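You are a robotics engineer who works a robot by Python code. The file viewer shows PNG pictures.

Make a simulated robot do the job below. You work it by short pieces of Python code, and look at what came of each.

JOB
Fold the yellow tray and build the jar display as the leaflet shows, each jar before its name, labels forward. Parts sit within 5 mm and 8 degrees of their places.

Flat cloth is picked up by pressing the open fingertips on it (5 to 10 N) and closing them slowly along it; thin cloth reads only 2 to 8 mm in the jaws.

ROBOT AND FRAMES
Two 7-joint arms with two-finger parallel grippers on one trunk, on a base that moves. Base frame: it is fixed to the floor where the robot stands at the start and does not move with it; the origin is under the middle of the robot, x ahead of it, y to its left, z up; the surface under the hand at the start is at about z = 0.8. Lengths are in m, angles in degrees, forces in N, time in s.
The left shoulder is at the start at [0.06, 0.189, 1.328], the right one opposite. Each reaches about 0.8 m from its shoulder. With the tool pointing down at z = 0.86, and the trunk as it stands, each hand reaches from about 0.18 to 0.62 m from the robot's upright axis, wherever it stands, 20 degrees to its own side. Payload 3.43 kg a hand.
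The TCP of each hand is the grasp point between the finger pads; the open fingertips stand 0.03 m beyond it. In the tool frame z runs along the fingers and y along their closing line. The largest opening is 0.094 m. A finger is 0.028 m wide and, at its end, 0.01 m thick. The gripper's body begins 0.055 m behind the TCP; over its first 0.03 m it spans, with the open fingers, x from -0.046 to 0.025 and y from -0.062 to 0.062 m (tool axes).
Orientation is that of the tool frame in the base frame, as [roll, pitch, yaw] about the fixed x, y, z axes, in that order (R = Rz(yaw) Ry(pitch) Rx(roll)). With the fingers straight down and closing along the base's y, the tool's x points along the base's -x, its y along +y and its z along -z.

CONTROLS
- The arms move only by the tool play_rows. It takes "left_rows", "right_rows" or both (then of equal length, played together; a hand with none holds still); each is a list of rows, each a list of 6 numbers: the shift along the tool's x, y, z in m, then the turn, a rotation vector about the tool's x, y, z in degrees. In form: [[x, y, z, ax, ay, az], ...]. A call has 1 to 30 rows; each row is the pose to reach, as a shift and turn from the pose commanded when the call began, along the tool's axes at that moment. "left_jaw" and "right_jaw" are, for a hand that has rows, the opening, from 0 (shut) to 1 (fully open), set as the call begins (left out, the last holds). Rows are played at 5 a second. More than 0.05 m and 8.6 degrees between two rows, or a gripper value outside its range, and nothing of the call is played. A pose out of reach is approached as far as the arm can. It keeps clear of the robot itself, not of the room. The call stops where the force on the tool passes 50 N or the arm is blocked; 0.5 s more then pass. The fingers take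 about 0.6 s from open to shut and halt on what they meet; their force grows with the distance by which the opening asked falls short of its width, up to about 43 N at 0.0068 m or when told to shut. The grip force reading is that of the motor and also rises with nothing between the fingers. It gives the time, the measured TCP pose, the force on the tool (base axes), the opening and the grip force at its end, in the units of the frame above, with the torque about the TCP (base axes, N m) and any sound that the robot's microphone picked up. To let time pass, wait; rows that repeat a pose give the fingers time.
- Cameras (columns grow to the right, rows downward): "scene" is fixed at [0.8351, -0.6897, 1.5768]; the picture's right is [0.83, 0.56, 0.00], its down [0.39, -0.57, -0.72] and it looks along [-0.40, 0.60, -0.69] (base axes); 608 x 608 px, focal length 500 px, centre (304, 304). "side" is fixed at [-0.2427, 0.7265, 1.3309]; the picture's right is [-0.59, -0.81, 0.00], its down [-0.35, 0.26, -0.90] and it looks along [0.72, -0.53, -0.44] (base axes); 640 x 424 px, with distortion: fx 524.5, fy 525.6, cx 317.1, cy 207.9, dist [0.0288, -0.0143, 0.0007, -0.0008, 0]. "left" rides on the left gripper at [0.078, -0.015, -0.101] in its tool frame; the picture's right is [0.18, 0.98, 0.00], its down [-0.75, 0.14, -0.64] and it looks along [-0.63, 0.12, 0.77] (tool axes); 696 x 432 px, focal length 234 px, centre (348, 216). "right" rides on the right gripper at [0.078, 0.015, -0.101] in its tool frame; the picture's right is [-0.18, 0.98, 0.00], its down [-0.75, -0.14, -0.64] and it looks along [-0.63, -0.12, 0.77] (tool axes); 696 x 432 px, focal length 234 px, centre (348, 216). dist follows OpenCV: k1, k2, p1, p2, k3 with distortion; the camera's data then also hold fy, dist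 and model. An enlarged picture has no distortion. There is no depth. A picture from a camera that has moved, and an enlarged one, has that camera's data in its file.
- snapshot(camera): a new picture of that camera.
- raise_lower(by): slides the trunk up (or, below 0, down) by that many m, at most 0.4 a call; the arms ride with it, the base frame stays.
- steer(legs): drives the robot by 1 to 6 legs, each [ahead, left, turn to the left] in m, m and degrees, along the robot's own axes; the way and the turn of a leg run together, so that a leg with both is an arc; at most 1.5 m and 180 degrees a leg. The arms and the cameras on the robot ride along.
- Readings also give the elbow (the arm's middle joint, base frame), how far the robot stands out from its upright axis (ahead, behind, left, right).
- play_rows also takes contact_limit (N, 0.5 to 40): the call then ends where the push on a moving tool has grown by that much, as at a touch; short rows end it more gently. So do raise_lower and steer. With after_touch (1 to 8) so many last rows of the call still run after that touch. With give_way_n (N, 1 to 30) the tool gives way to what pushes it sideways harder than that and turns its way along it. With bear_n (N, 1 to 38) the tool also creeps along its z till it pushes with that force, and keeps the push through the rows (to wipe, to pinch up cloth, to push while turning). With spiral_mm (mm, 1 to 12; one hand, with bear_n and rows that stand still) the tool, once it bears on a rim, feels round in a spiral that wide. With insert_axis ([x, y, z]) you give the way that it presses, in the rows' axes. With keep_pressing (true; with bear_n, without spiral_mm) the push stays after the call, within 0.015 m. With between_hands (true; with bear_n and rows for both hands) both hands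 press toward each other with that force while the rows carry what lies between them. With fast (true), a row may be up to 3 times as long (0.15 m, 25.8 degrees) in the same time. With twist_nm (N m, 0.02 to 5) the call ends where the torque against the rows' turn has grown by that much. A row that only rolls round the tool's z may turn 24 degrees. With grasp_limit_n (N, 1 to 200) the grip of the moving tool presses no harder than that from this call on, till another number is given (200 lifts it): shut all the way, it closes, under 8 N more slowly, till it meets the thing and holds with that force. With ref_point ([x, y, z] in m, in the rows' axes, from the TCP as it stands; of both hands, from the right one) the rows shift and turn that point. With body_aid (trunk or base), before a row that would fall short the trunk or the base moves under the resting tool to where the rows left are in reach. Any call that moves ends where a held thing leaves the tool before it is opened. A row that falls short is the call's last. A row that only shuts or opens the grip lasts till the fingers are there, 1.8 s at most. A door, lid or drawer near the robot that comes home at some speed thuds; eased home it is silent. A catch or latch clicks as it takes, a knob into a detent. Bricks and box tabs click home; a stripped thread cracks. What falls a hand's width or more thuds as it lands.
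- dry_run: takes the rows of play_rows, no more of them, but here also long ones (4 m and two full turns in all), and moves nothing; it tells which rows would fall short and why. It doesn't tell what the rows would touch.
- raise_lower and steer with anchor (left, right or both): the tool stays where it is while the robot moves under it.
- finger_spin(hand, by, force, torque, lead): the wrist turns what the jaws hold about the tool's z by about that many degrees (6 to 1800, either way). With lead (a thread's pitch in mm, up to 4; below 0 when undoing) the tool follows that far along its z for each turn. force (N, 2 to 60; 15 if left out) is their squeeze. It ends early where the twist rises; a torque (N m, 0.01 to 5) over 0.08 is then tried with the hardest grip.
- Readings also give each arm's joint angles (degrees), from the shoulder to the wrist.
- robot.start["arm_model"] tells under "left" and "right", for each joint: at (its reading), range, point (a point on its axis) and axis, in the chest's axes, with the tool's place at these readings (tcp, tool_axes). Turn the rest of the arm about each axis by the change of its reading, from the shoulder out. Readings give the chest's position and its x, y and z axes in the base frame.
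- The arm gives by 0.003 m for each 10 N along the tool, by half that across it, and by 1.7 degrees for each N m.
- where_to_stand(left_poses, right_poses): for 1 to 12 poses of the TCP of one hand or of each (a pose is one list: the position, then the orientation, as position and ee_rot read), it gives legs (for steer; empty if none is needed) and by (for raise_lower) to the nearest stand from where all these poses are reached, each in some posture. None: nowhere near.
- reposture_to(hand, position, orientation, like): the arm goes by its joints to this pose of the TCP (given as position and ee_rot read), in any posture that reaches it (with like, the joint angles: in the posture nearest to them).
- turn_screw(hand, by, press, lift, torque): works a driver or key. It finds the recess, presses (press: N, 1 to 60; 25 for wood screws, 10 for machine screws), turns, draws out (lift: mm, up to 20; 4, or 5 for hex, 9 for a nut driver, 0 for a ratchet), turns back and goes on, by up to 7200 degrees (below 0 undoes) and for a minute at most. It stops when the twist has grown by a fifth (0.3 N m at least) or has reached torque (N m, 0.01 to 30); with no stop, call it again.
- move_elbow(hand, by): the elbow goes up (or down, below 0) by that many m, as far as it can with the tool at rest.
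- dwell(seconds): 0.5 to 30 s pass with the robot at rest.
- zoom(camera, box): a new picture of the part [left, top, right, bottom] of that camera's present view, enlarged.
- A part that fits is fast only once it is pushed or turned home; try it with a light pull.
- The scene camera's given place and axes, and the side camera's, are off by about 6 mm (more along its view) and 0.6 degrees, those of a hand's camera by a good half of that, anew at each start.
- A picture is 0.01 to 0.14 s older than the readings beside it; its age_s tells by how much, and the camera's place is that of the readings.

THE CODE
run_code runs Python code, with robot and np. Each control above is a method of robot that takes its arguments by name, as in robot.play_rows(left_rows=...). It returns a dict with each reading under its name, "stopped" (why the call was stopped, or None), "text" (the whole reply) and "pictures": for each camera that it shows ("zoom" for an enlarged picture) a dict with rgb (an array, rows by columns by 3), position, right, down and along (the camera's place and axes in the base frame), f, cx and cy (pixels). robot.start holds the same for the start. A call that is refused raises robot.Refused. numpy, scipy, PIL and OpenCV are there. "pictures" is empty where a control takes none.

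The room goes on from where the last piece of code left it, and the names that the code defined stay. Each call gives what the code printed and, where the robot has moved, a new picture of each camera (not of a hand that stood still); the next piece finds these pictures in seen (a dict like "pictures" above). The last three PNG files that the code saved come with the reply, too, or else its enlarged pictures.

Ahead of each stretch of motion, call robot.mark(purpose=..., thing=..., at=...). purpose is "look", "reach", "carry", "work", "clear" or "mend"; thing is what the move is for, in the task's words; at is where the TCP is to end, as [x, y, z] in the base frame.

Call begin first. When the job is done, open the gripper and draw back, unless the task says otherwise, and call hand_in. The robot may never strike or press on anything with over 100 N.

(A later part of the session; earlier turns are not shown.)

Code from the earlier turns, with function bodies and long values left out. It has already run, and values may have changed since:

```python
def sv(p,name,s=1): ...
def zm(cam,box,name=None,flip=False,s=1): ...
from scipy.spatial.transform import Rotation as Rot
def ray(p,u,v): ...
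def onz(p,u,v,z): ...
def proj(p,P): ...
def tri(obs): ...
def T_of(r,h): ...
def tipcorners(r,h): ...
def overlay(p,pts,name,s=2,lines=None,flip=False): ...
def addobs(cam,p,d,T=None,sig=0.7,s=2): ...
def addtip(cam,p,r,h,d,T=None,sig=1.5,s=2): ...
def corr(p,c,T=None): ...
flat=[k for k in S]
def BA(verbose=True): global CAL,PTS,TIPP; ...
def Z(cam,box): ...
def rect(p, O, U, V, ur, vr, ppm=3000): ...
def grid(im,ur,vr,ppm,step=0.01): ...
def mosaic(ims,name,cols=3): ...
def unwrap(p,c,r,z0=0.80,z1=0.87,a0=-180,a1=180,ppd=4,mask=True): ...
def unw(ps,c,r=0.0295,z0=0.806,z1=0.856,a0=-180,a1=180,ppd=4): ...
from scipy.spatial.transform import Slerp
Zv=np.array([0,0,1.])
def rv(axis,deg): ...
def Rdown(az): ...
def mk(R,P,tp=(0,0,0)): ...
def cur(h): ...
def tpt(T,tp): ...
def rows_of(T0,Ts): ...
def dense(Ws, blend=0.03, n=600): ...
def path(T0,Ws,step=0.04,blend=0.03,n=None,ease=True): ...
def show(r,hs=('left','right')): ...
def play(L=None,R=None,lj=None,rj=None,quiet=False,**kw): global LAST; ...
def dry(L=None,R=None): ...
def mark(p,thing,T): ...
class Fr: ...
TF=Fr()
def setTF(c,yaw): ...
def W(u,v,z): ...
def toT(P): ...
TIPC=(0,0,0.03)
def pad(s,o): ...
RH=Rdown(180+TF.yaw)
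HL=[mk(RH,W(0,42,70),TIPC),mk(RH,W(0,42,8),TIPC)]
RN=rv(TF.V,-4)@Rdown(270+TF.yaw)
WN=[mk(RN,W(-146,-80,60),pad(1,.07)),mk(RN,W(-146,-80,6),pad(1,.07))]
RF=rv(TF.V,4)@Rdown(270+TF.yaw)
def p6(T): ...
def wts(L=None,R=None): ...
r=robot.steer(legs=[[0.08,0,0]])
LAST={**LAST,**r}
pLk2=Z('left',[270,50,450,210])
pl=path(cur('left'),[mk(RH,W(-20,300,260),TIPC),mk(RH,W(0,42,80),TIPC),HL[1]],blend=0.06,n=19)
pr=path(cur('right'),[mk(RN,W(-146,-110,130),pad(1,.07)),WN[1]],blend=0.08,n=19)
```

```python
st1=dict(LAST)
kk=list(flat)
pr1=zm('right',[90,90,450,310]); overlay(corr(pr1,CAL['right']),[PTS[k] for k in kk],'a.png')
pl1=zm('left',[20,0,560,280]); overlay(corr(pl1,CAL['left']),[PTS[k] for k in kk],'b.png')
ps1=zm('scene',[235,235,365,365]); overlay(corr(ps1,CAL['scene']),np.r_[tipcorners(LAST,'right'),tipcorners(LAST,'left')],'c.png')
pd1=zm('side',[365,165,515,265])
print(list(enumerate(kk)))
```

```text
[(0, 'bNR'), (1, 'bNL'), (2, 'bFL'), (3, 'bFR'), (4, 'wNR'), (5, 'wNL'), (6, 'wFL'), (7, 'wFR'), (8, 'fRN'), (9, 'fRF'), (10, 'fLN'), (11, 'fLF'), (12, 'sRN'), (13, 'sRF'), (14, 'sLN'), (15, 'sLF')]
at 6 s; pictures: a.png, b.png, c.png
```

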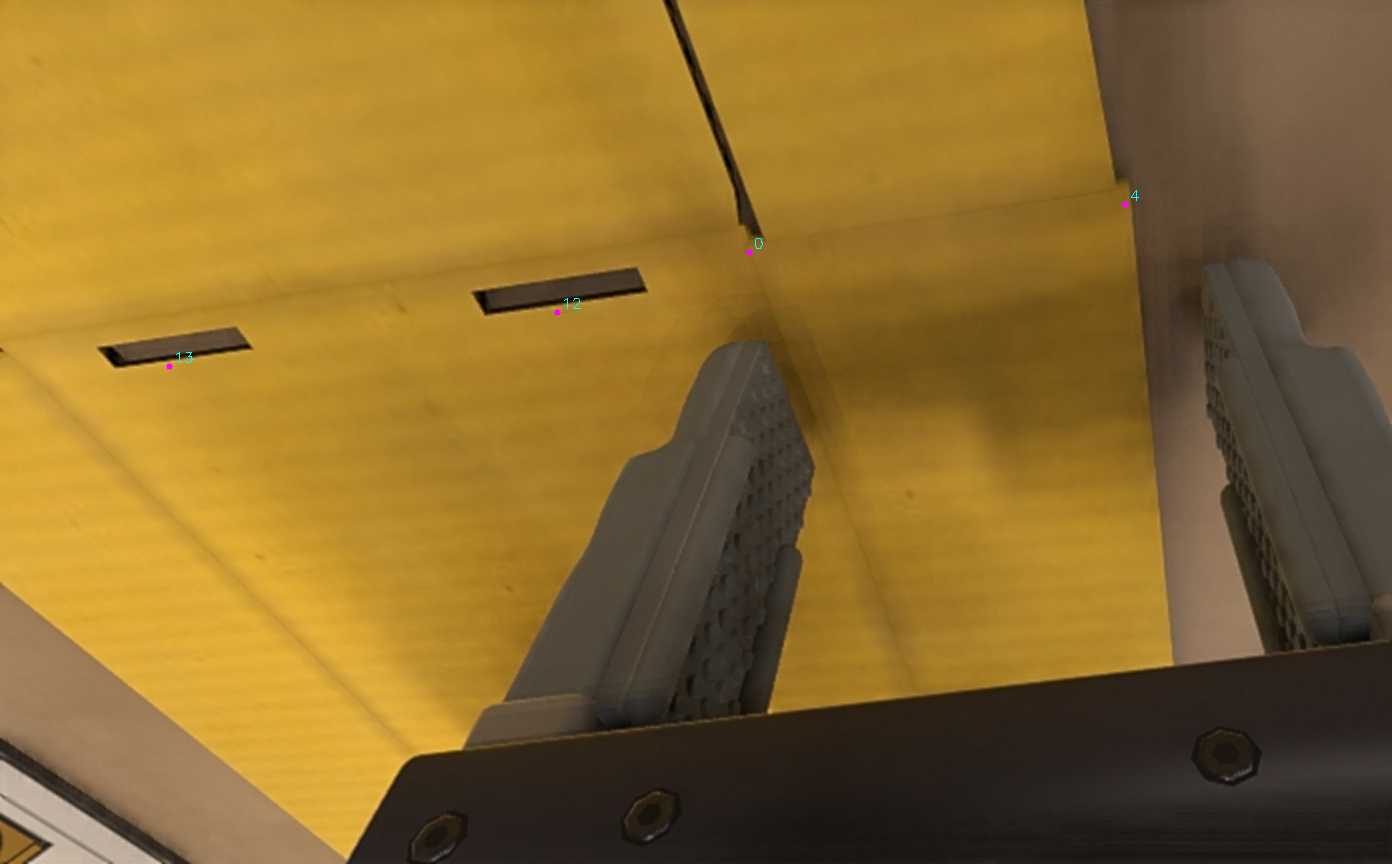

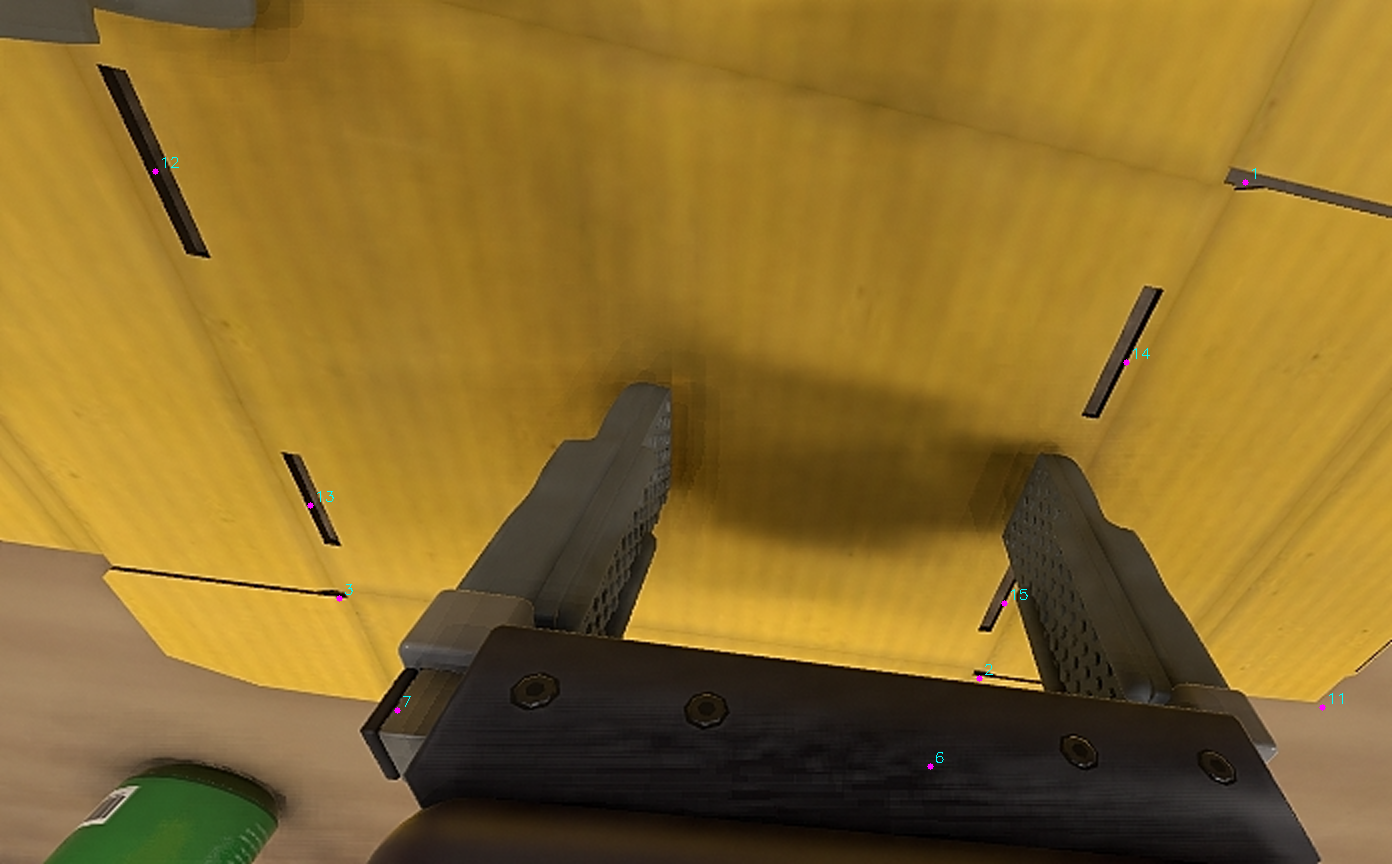

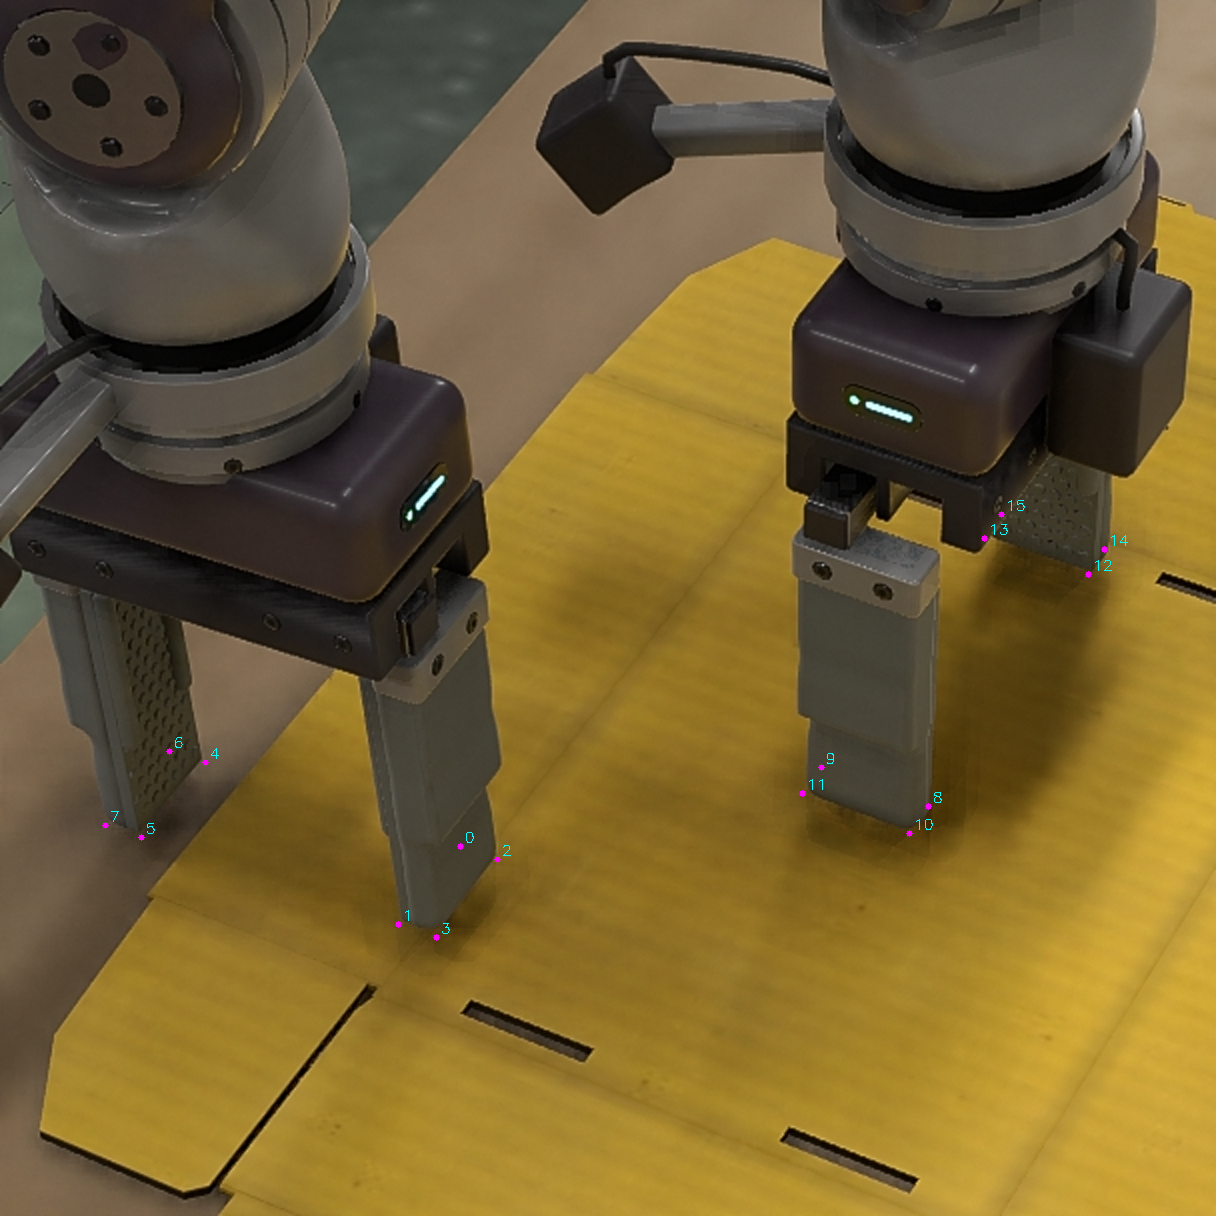

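```python
addobs('right',pr1,dict(sRN=(560,291),sRF=(175,347),wNR=(1129,184)),None,sig=1.5)
addobs('left',pl1,dict(sRN=(158,170),sRF=(312,501),sLN=(1121,356),fLF=(1318,702)),None,sig=1.5)
addtip('scene',ps1,st1,'right',{5:(138,838),4:(203,760),1:(400,921)},sig=1.2)
addtip('scene',ps1,st1,'left',{12:0} if 0 else {4:(1090,572),0:(931,805)},sig=1.2)
BA(); C0=np.mean([PTS[k] for k in('sRN','sRF','sLN','sLF')],0)
vv=PTS['fLF']+PTS['fLN']-PTS['fRF']-PTS['fRN']; yaw0=np.degrees(np.arctan2(-vv[0],vv[1])); print(C0,yaw0); setTF(C0,yaw0)
def sh(T,d): T=T.copy(); T[:3,3]+=np.array(d); return T
def line(T0,T1,n):
    sl=Slerp([0,1],Rot.from_matrix([T0[:3,:3],T1[:3,:3]]))
    return [mk(sl(i/n).as_matrix(),T0[:3,3]+(T1[:3,3]-T0[:3,3])*i/n) for i in range(1,n+1)]
T=mk(RH,W(0,42,3),TIPC)
mark('work','hold the tray base down',T)
r=play(L=line(cur('left'),T,3)+[T]*6,bear_n=20,keep_pressing=True)
print(toT(tpt(cur('left'),TIPC)))
T=mk(RN,W(-143.5,-80,-2.5),pad(1,.07))
mark('reach','near long wall of the tray',T)
T1=mk(RN,W(-143.5,-80,2.5),pad(1,.07))
r=play(R=line(cur('right'),T1,2)+line(T1,T,10),contact_limit=2.5)
print(toT(tpt(cur('right'),pad(1,LAST['right_opening'])))); show(LAST,['left'])
```

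```text
rms 0.7043896398997149 tip [-0.0001  0.0008  0.0001]
scene [  0.97    -3.2004 -14.6291] [ 0.3964 -0.5548  0.4908]
side [ 1.0226 -8.0456 -0.6582] [-0.0806 -0.1443  0.1701]
left [-1.8692 -0.7088 -2.6355] [-0.0193  0.0487 -0.1185]
right [ 1.1157 -3.7279 -2.6884] [ 0.171   0.1706 -0.1214]
[ 0.4447 -0.0294  0.8027] 5.890928031595524
t 7.9 stopped: None
 left pos [0.4386, 0.0136, 0.8324] rot [179.8, -0.1, -174.3] F [-4.5, 4.8, 21.1] M [-0.06, 0.09, -0.09] open 0.0901 grip 0.0 
  left joints allow a turn about the tool's z of: [360.0, -130.0]
[-1.7 43.5  2.4]
t 10.5 stopped: stopped in row 10 (right hand): the force on the tool changed by as much as was asked; the commanded pose now lies on the row's line, as far along as the tool got
 right pos [0.3419, -0.1206, 0.8318] rot [-176.2, 0.0, -83.9] F [0.1, -1.3, 1.1] M [-0.02, 0.05, 0.05] open 0.07 grip 0.1 
  right joints allow a turn about the tool's z of: [250.0, -90.0] | stopped in row 10 (right hand): the force on the tool changed by as much as was asked; the commanded pose now lies on the row's line, as far along as the tool got
[-144.5  -80.3   -0.5]
t 10.5 stopped: stopped in row 10 (right hand): the force on the tool changed by as much as was asked; the commanded pose now lies on the row's line, as far along as the tool got
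 left pos [0.4387, 0.0135, 0.8324] rot [179.8, -0.1, -174.3] F [-3.9, 5.5, 20.3] M [-0.06, 0.1, -0.07] open 0.0901 grip 0.1 
  right joints allow a turn about the tool's z of: [250.0, -90.0] | stopped in row 10 (right hand): the force on the tool changed by as much as was asked; the commanded pose now lies on the row's line, as far along as the tool got
at 10 s; pictures: scene, right, left, side
```

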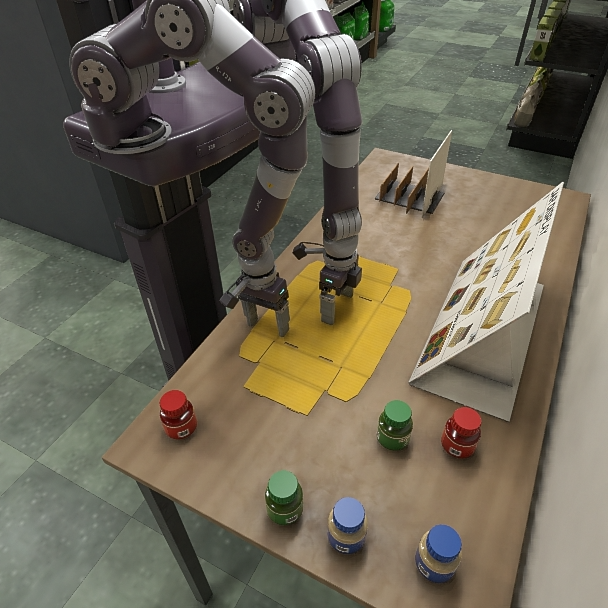

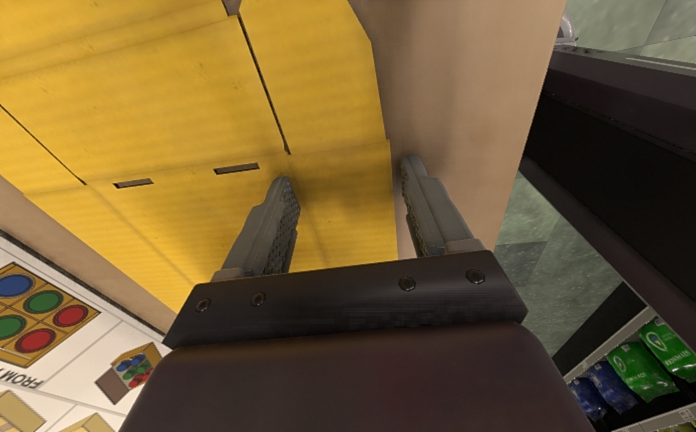

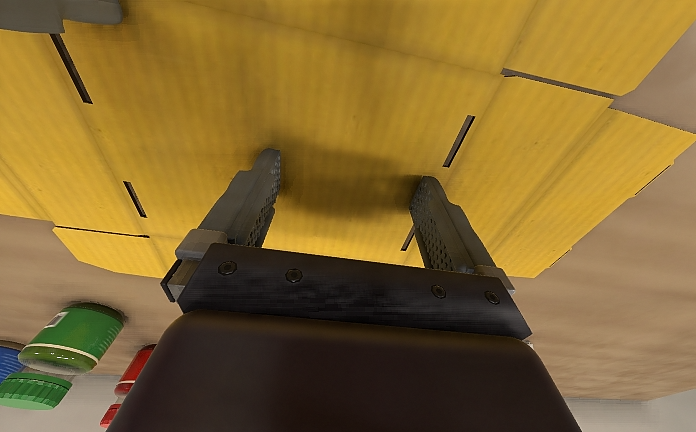

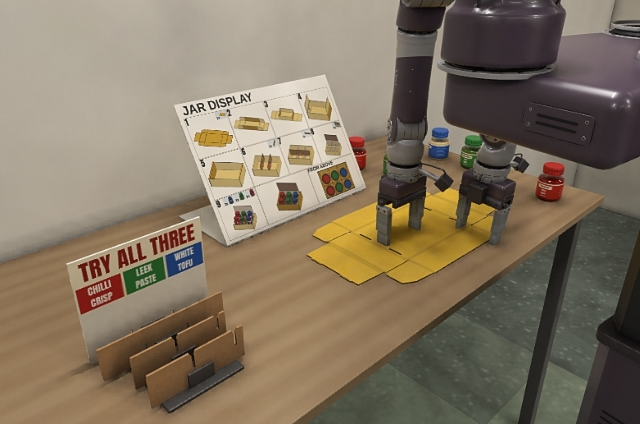

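```python
T0=cur('right')
T1=sh(T0,TF.U*0.0035+Zv*0.0006); T2=sh(T0,TF.U*0.0095+Zv*0.0006)
mark('reach','near long wall of the tray',T2)
r=play(R=line(T0,T1,2)+line(T1,T2,12),contact_limit=4)
print(toT(tpt(cur('right'),pad(1,LAST['right_opening'])))); show(LAST,['left'])
zm('right',[350,120,466,192],'a.png')
zm('scene',[215,280,315,380],'b.png')
```

```text
t 13.4 stopped: stopped in row 12 (right hand): the force on the tool changed by as much as was asked; the commanded pose now lies on the row's line, as far along as the tool got
 right pos [0.3494, -0.1212, 0.8334] rot [-176.2, 0.1, -84.0] F [0.2, -0.8, 1.5] M [-0.07, 0.04, 0.06] open 0.0701 grip 0.0 
  right joints allow a turn about the tool's z of: [250.0, -90.0] | stopped in row 12 (right hand): the force on the tool changed by as much as was asked; the commanded pose now lies on the row's line, as far along as the tool got
[-137.2  -81.6    1.1]
t 13.4 stopped: stopped in row 12 (right hand): the force on the tool changed by as much as was asked; the commanded pose now lies on the row's line, as far along as the tool got
 left pos [0.4389, 0.0124, 0.8334] rot [179.9, -0.1, -174.2] F [-3.5, 3.2, 18.5] M [-0.03, 0.12, 0.0] open 0.0902 grip 0.0 
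  right joints allow a turn about the tool's z of: [250.0, -90.0] | stopped in row 12 (right hand): the force on the tool changed by as much as was asked; the commanded pose now lies on the row's line, as far along as the tool got
at 13 s; pictures: scene, right, side, a.png, b.png
```

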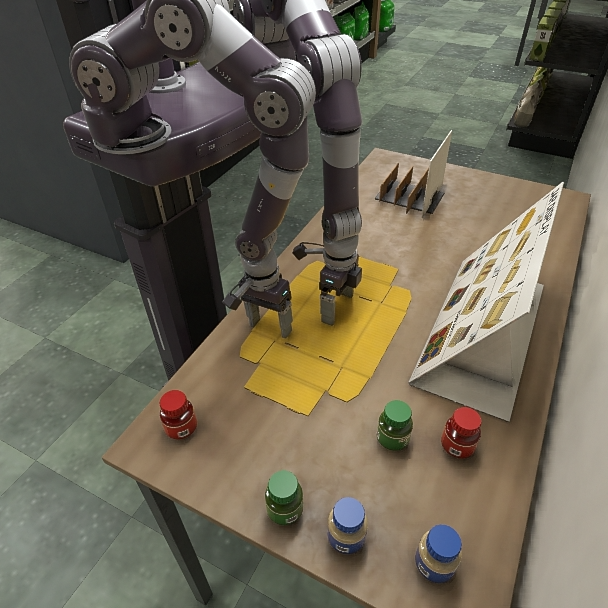

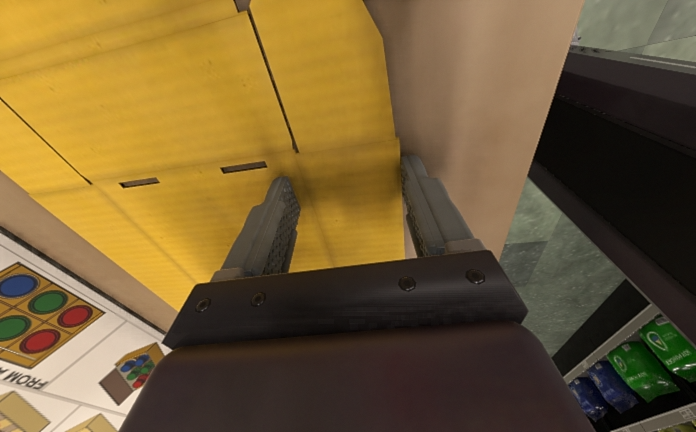

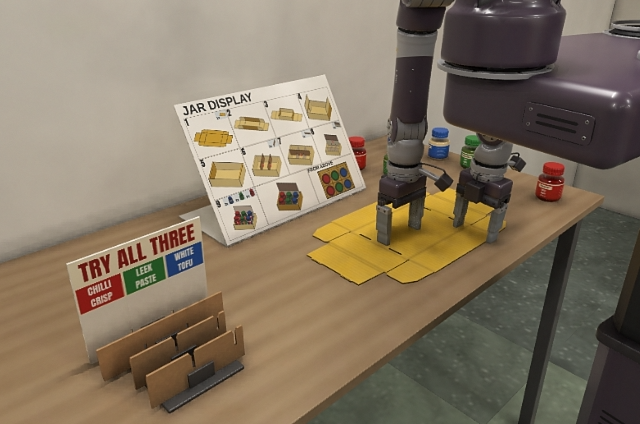

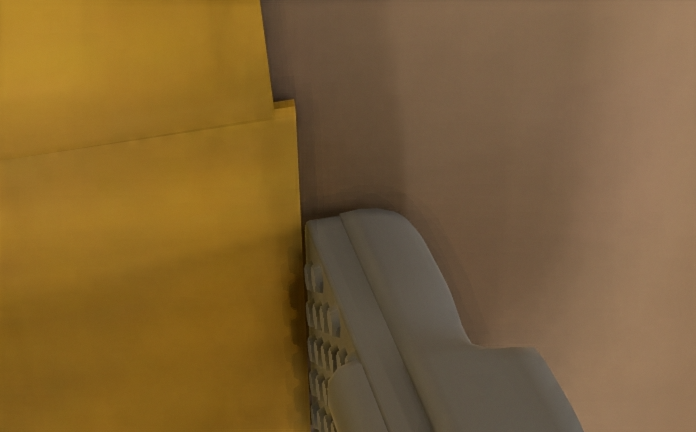

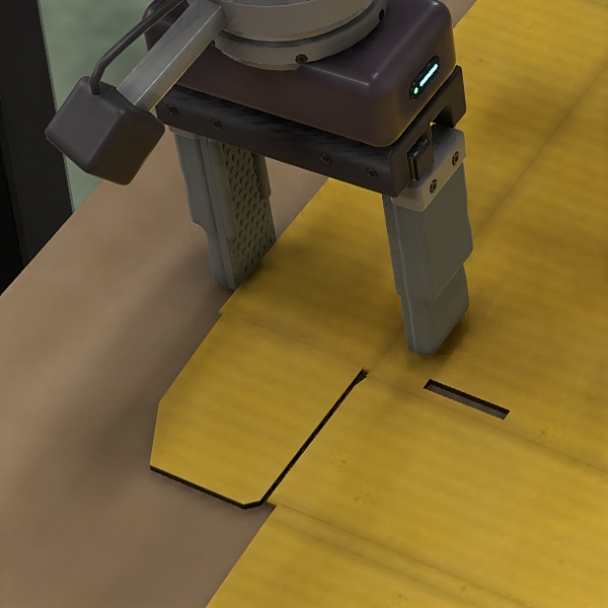

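```python
def ax_tool(h,d): return [float(x) for x in cur(h)[:3,:3].T@np.array(d)]
def arc(T0,din,R,ths,th0=0):
    c=lambda t:np.cos(np.radians(t)); s=lambda t:np.sin(np.radians(t))
    return [sh(T0,din*R*(c(th0)-c(t))+Zv*R*(s(t)-s(th0))) for t in ths]
T0=cur('right')
P=arc(T0,TF.U,0.0624,[0,0,0,1,3,6,10,15,21,28,35])
mark('work','fold up the near long wall',P[-1])
try:
    r=play(R=P,bear_n=4,insert_axis=ax_tool('right',TF.U))
except robot.Refused as e: print('refused',e)
print(toT(tpt(cur('right'),pad(1,LAST['right_opening'])))); show(LAST,['left'])
zm('right',[300,90,500,215],'a.png')
zm('scene',[215,270,325,380],'b.png')
```

```text
t 16.1 stopped: None
 right pos [0.3683, -0.1167, 0.8693] rot [-175.9, 0.2, -84.1] F [0.5, -0.3, 0.3] M [-0.04, 0.02, -0.05] open 0.0701 grip 0.0 
  right joints allow a turn about the tool's z of: [250.0, -90.0]
[-117.7  -78.9   36.9]
t 16.1 stopped: None
 left pos [0.4392, 0.0122, 0.8334] rot [180.0, 0.0, -174.0] F [-2.8, 2.4, 19.5] M [-0.05, 0.11, 0.04] open 0.0902 grip 0.0 
  right joints allow a turn about the tool's z of: [250.0, -90.0]
at 16 s; pictures: scene, right, side, a.png, b.png
```

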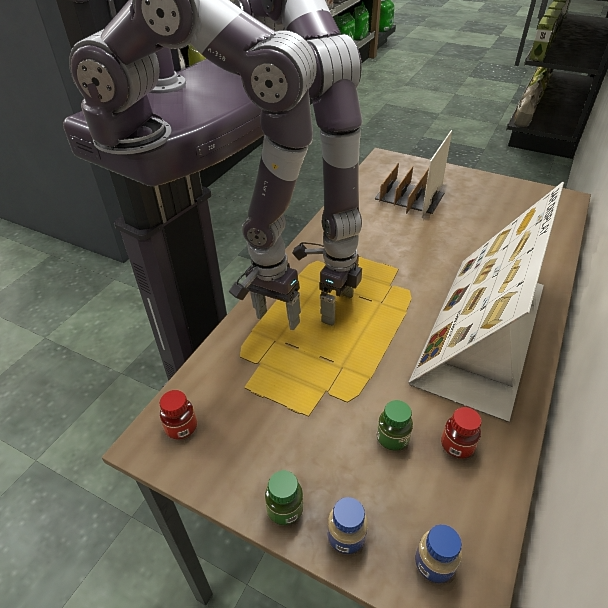

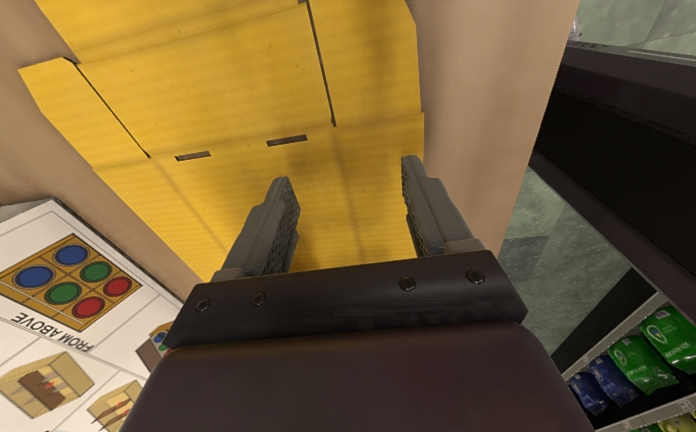

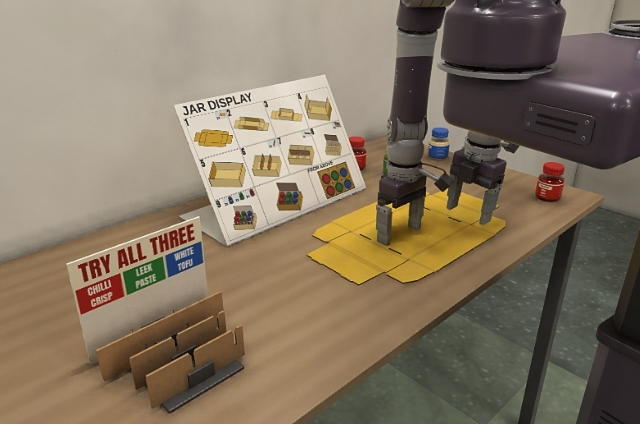

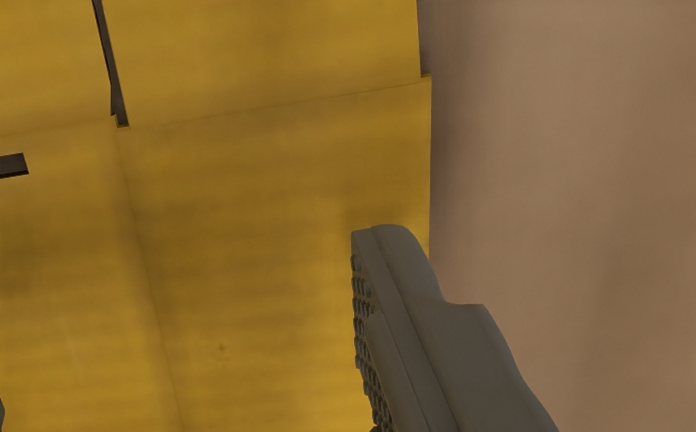

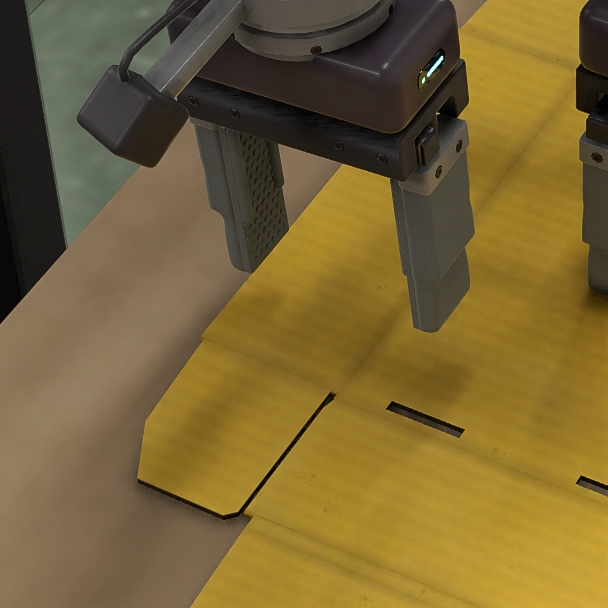

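```python
def hinge(P,O,ax,deg): return (np.array(P)-O)@rv(ax,deg).T+O
def model(aN=0,aF=0,eNR=0,eNL=0,eFR=0,eFL=0,R=(0,0,0),L=(0,0,0),z=1.35):
    polys={}; zh=1.35
    def poly(pts): return np.array([[u,v,z] for u,v in pts],float)
    polys['base']=poly([(-76.3,-108),(76.3,-108),(76.3,108),(-76.3,108)])
    for nm,s,a,es in(('N',-1,aN,(eNR,eNL)),('F',1,aF,(eFR,eFL))):
        O=np.array([s*76.3,0,zh]); axw=np.array([0,-s,0])
        polys[nm]=hinge(poly([(s*76.3,-105.5),(s*138.7,-105.5),(s*138.7,105.5),(s*76.3,105.5)]),O,axw,a)
        for t,e,n2 in((-1,es[0],'R'),(1,es[1],'L')):
            E=poly([(s*79,t*105),(s*79,t*173),(s*83,t*177.5),(s*121,t*177.5),(s*133.5,t*153),(s*137,t*105)])
            E=hinge(E,np.array([0,t*105,zh]),np.array([t,0,0]),e)
            polys['e'+nm+n2]=hinge(E,O,axw,a)
    for nm,t,(a,b,c) in(('R',-1,R),('L',1,L)):
        axx=np.array([t,0,0])
        w=poly([(-77.5,t*108),(77.5,t*108),(77.5,t*172),(-77.5,t*172)])
        m=poly([(-73.5,t*172),(73.5,t*172),(73.3,t*178.5),(-73.3,t*178.5)])
        f=poly([(-73.3,t*178.5),(73.3,t*178.5),(70.5,t*239),(55,t*239),(53,t*242.5),(27,t*242.5),(25,t*239),(-25,t*239),(-27,t*242.5),(-53,t*242.5),(-55,t*239),(-70.5,t*239)])
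        f=hinge(f,np.array([0,t*178.5,zh]),axx,c)
        f,m=[hinge(x,np.array([0,t*172,zh]),axx,b) for x in(f,m)]
        polys['w'+nm],polys['m'+nm],polys['f'+nm]=[hinge(x,np.array([0,t*108,zh]),axx,a) for x in(w,m,f)]
    return polys
def mlines(polys,only=None):
    out=[]
    for k,P in polys.items():
        if only and k not in only: continue
        Pw=[W(*p) for p in P]
        out+=[(Pw[i],Pw[(i+1)%len(Pw)]) for i in range(len(Pw))]
    return out
q=Z('scene',[230,240,420,430]); overlay(q,None,'a.png',lines=mlines(model(z=2.7)))
q=Z('side',[375,215,515,305]); overlay(q,None,'b.png',lines=mlines(model(z=2.7),['base']))
```

```text
at 16 s; pictures: a.png, b.png
```

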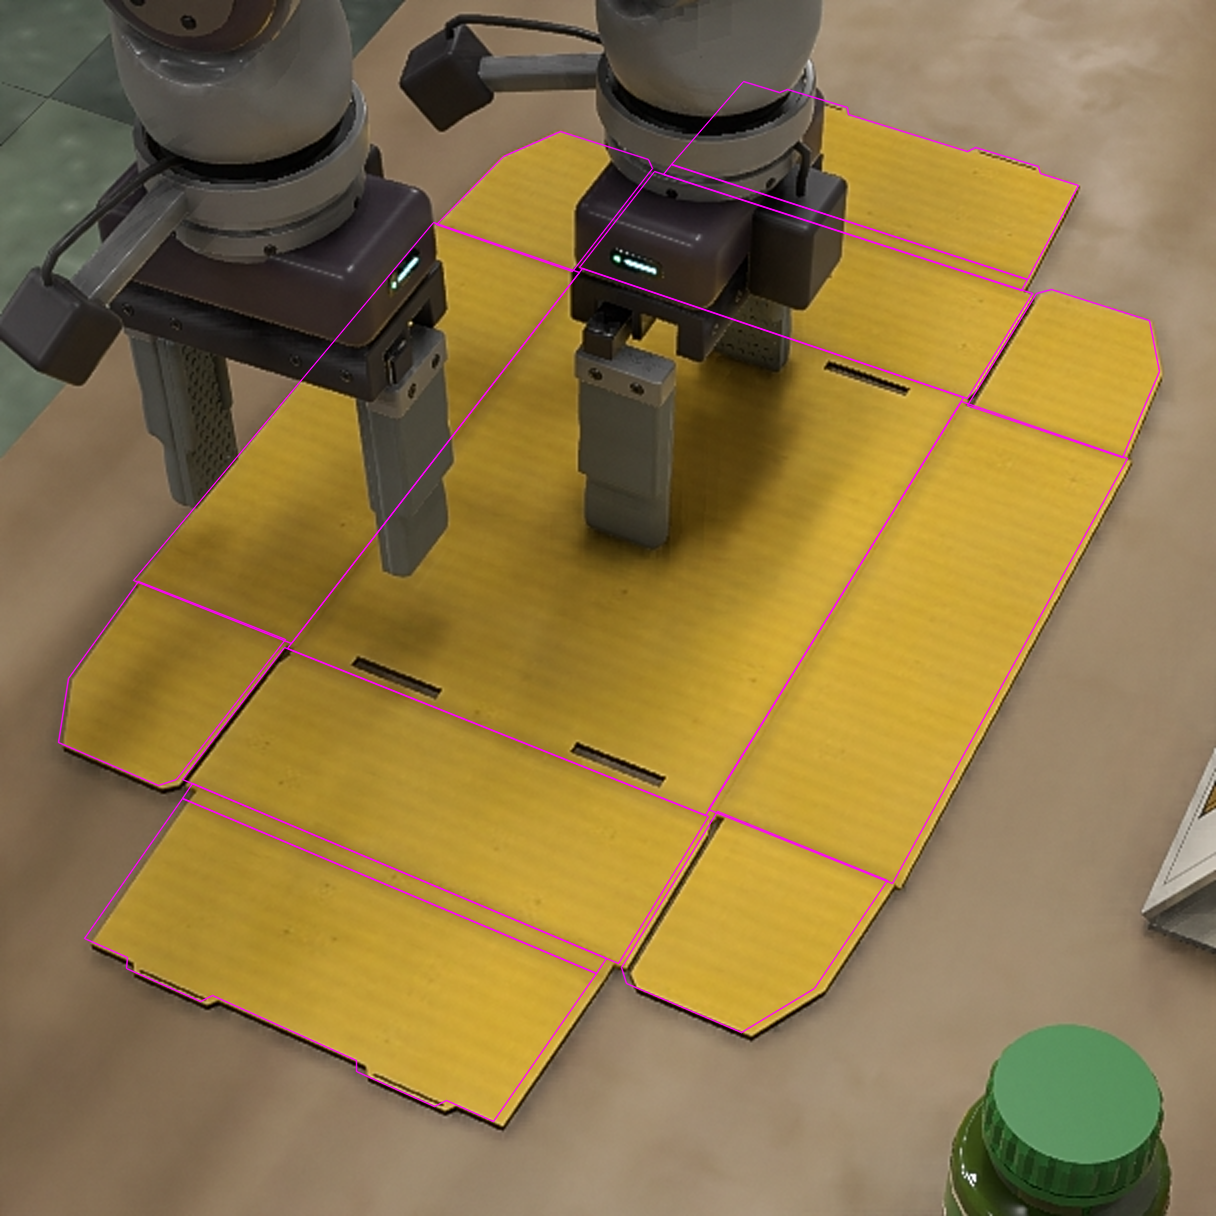

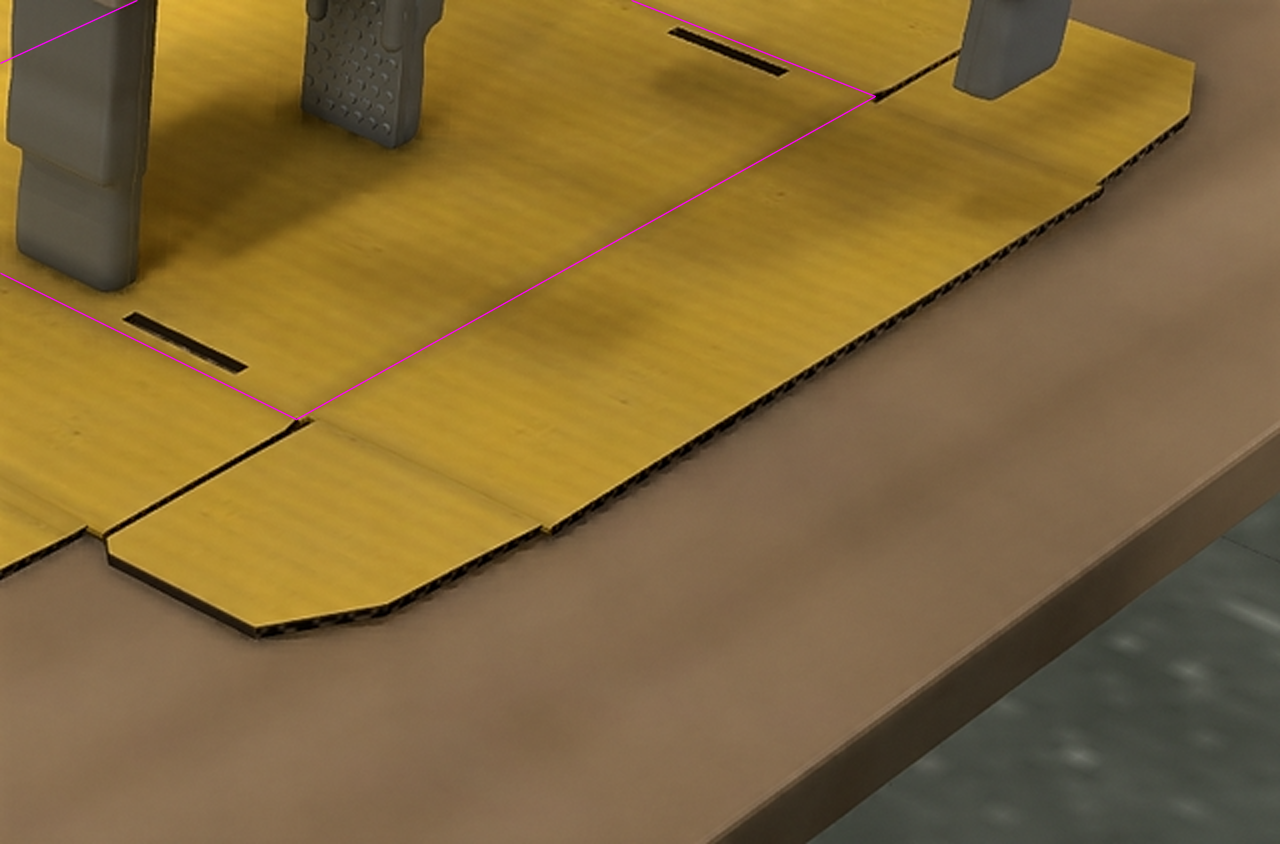

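```python
LOG=[]
_play=play
def play(*a,**k):
    r=_play(*a,**k); LOG.append({x:y for x,y in r.items() if x not in('pictures',)}); return r
def padT(h,s): return toT(tpt(cur(h),pad(s,LAST[h+'_opening'])))
def FT(h): f=np.array(LAST[h+'_wrist_force']); return np.array([f@TF.U,f@TF.V,f[2]]).round(1)
def state(s=1,h='right'):
    o='left' if h=='right' else 'right'
    print('pad',padT(h,s),'F',FT(h),'| other',toT(tpt(cur(o),TIPC)),FT(o),'chest',LAST['chest position'])
RN=rv(TF.V,-4)@Rdown(270+TF.yaw)
Ta=mk(RN,W(-142,-58,4),pad(1,.07))
P=path(cur('right'),[mk(RN,W(-143,-58,22),pad(1,.07)),Ta],step=0.02)
dry(None,P+[mk(RN,W(-107,-58,54),pad(1,.07)),mk(RN,W(-76,-62,60),pad(1,.07)),mk(RN,W(-40,-75,45),pad(1,.07))])
```

```text
every row is in reach
at 16 s; pictures: scene, side
```

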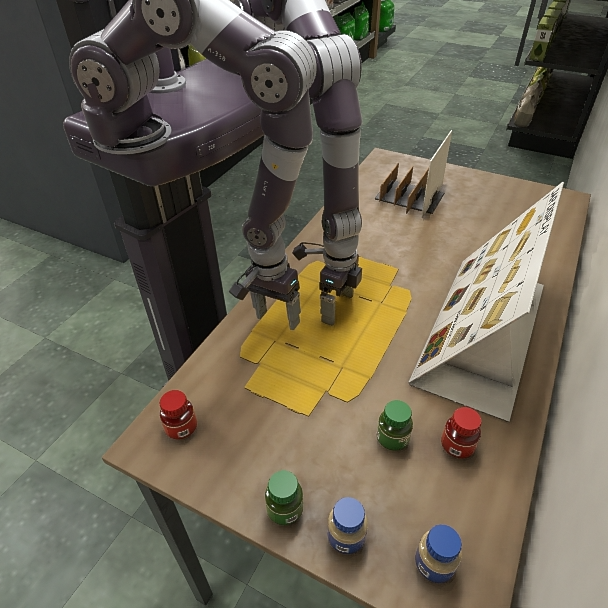

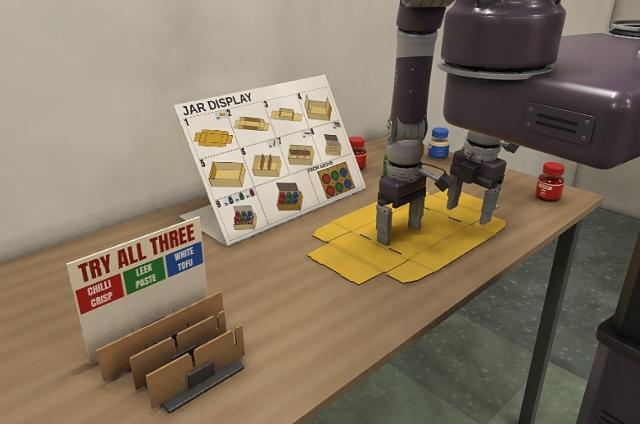

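```python
mark('mend','near long wall of the tray',Ta)
play(R=P,quiet=True); state()
play(L=[cur('left')]*3,bear_n=30,keep_pressing=True,quiet=True); state()
T0=cur('right'); T1=mk(RN,W(-141,-58,2),pad(1,.07)); T2=mk(RN,W(-141,-58,-2),pad(1,.07))
play(R=[T1]+line(T1,T2,8),contact_limit=2.5,quiet=True); print(LAST['stopped']); state()
T0=cur('right'); T2=sh(T0,TF.U*0.003+Zv*0.0003)
play(R=line(T0,T2,2)+[T2]*5,bear_n=8,insert_axis=ax_tool('right',TF.U)); state()
zm('right',[350,120,466,192],'a.png')
zm('side',[420,205,520,271],'b.png')
```

```text
pad [-141.7  -58.2    3.6] F [-0.4  0.4  0.3] | other [-1.1 41.9  3.4] [-3.2  3.2 19.9] chest [0.0801, -0.0007, 1.3238]
pad [-141.8  -59.4    3. ] F [0.3 0.5 0.5] | other [-1.1 41.9  3.3] [-3.7  5.2 32.2] chest [0.0785, -0.0008, 1.3234]
stopped in row 7 (right hand): the force on the tool changed by as much as was asked; the commanded pose now lies on the row's line, as far along as the tool got
pad [-142.   -56.6    0.9] F [ 0.1 -0.2  1.2] | other [-1.  41.9  3.3] [-4.   5.1 31.5] chest [0.0782, -0.0008, 1.3232]
t 21.7 stopped: None
 right pos [0.3494, -0.0973, 0.8325] rot [-176.6, -0.4, -83.8] F [-7.1, -1.6, 0.3] M [0.0, 0.26, 0.04] open 0.0707 grip 4.1 
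  right joints allow a turn about the tool's z of: [270.0, -90.0]
pad [-135.2  -58.2    0.5] F [-7.2 -0.9  0.3] | other [-1.1 41.2  2.8] [-1.8  3.7 28.4] chest [0.0781, -0.0001, 1.3229]
at 22 s; pictures: scene, right, side, a.png, b.png
```

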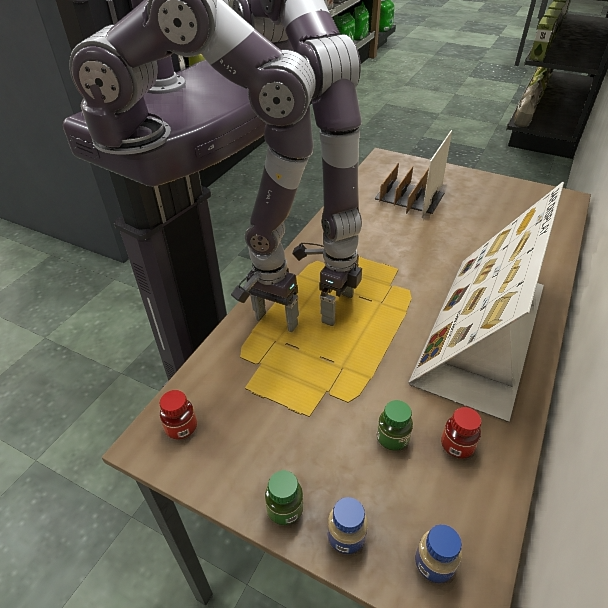

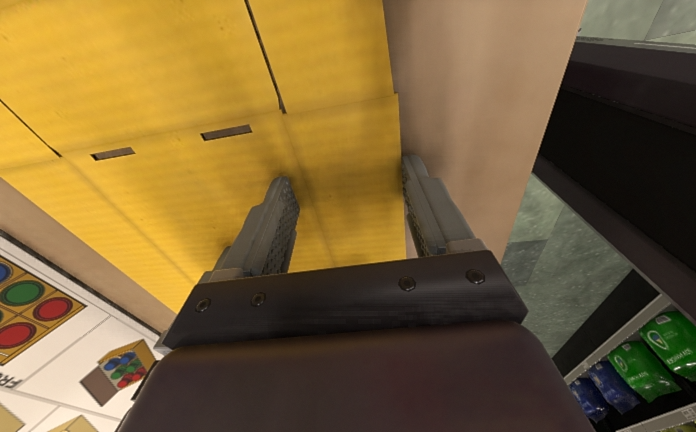

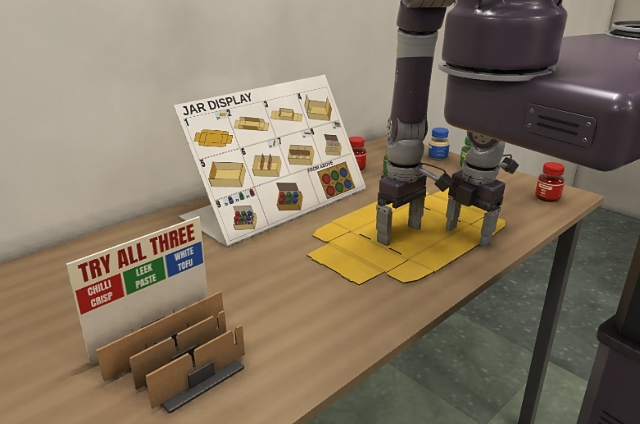

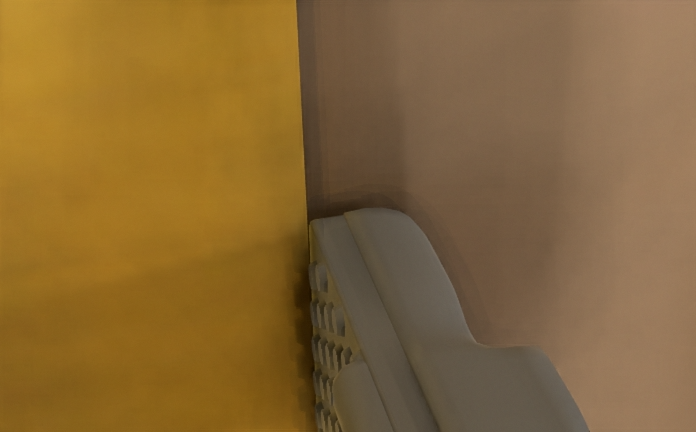

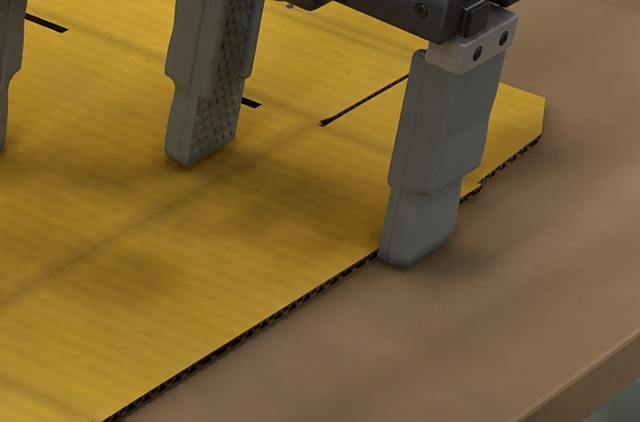

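```python
T0=cur('right')
P=arc(T0,TF.U,0.0624,[1,3,5,7.5,10,12,12,12])
mark('work','fold up the near long wall',P[-1])
r=play(R=P,bear_n=8,insert_axis=ax_tool('right',TF.U)); state()
zm('right',[350,120,466,192],'a.png')
zm('side',[420,205,520,271],'b.png')
zm('scene',[215,270,325,380],'c.png')
```

```text
t 23.5 stopped: None
 right pos [0.3513, -0.0994, 0.8456] rot [-176.6, -0.5, -84.0] F [-6.5, -1.3, -2.0] M [-0.02, 0.15, 0.04] open 0.0708 grip 3.3 
  right joints allow a turn about the tool's z of: [270.0, -90.0]
pad [-133.6  -60.4   13.6] F [-6.6 -0.6 -2. ] | other [-0.7 40.9  2.8] [-0.6  4.9 28.8] chest [0.0785, -0.0002, 1.3229]
at 24 s; pictures: scene, right, side, a.png, b.png, c.png
```

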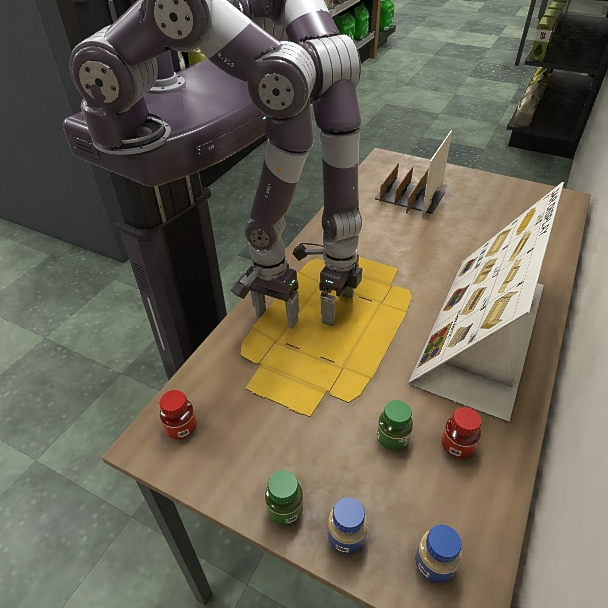

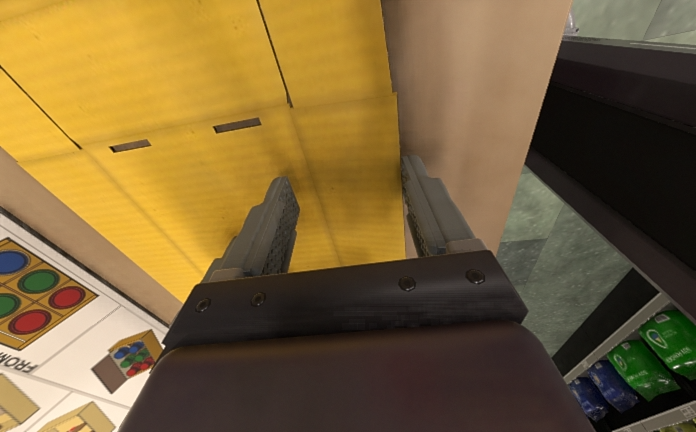

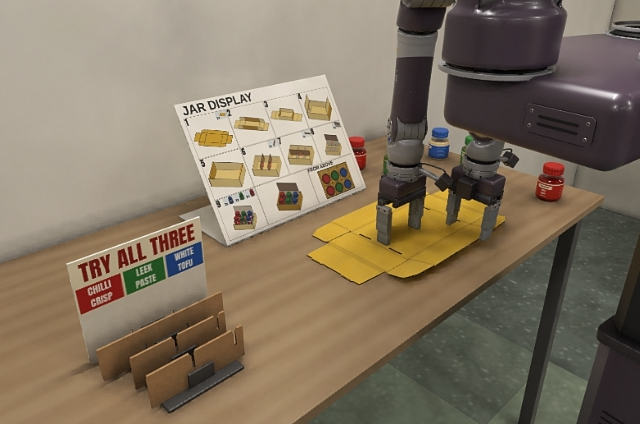

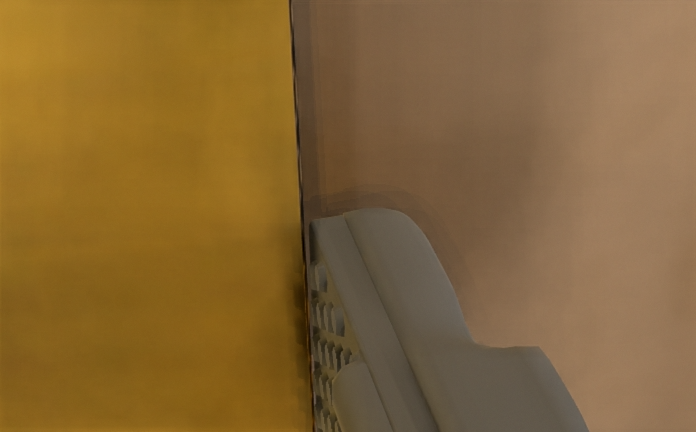

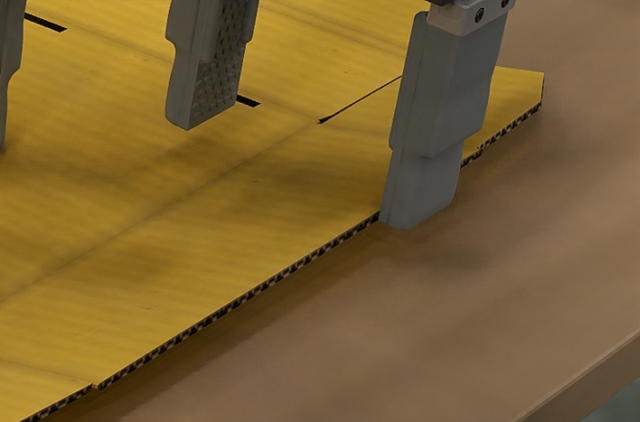

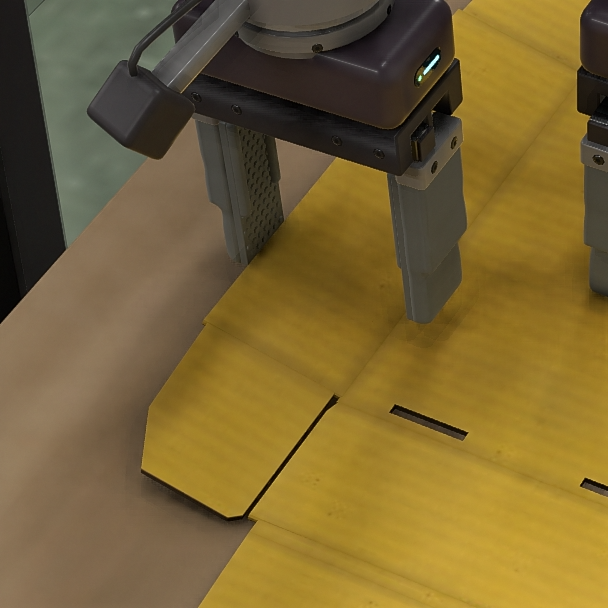

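```python
T0=cur('right')
P=arc(T0,TF.U,0.0624,[12,13,16,20,25,30,35,40,45,45],th0=12)
mark('work','fold up the near long wall',P[-1])
r=play(R=P,bear_n=10,insert_axis=ax_tool('right',TF.U)); state()
zm('right',[350,120,466,192],'a.png')
zm('side',[420,185,520,251],'b.png')
q=Z('scene',[230,240,420,430]); overlay(q,None,'c.png',lines=mlines(model(aN=45,z=2.7)))
```

```text
t 26.0 stopped: None
 right pos [0.3713, -0.0942, 0.877] rot [-176.0, -0.3, -84.3] F [-0.7, 0.3, 0.3] M [0.03, 0.0, -0.01] open 0.07 grip 0.0 
  right joints allow a turn about the tool's z of: [190.0, -90.0]
pad [-112.5  -57.    44.6] F [-0.7  0.4  0.3] | other [ 0.9 41.   1.5] [-1.4  3.6 29.8] chest [0.0795, 0.0006, 1.3231]
at 26 s; pictures: scene, right, side, a.png, b.png, c.png
```

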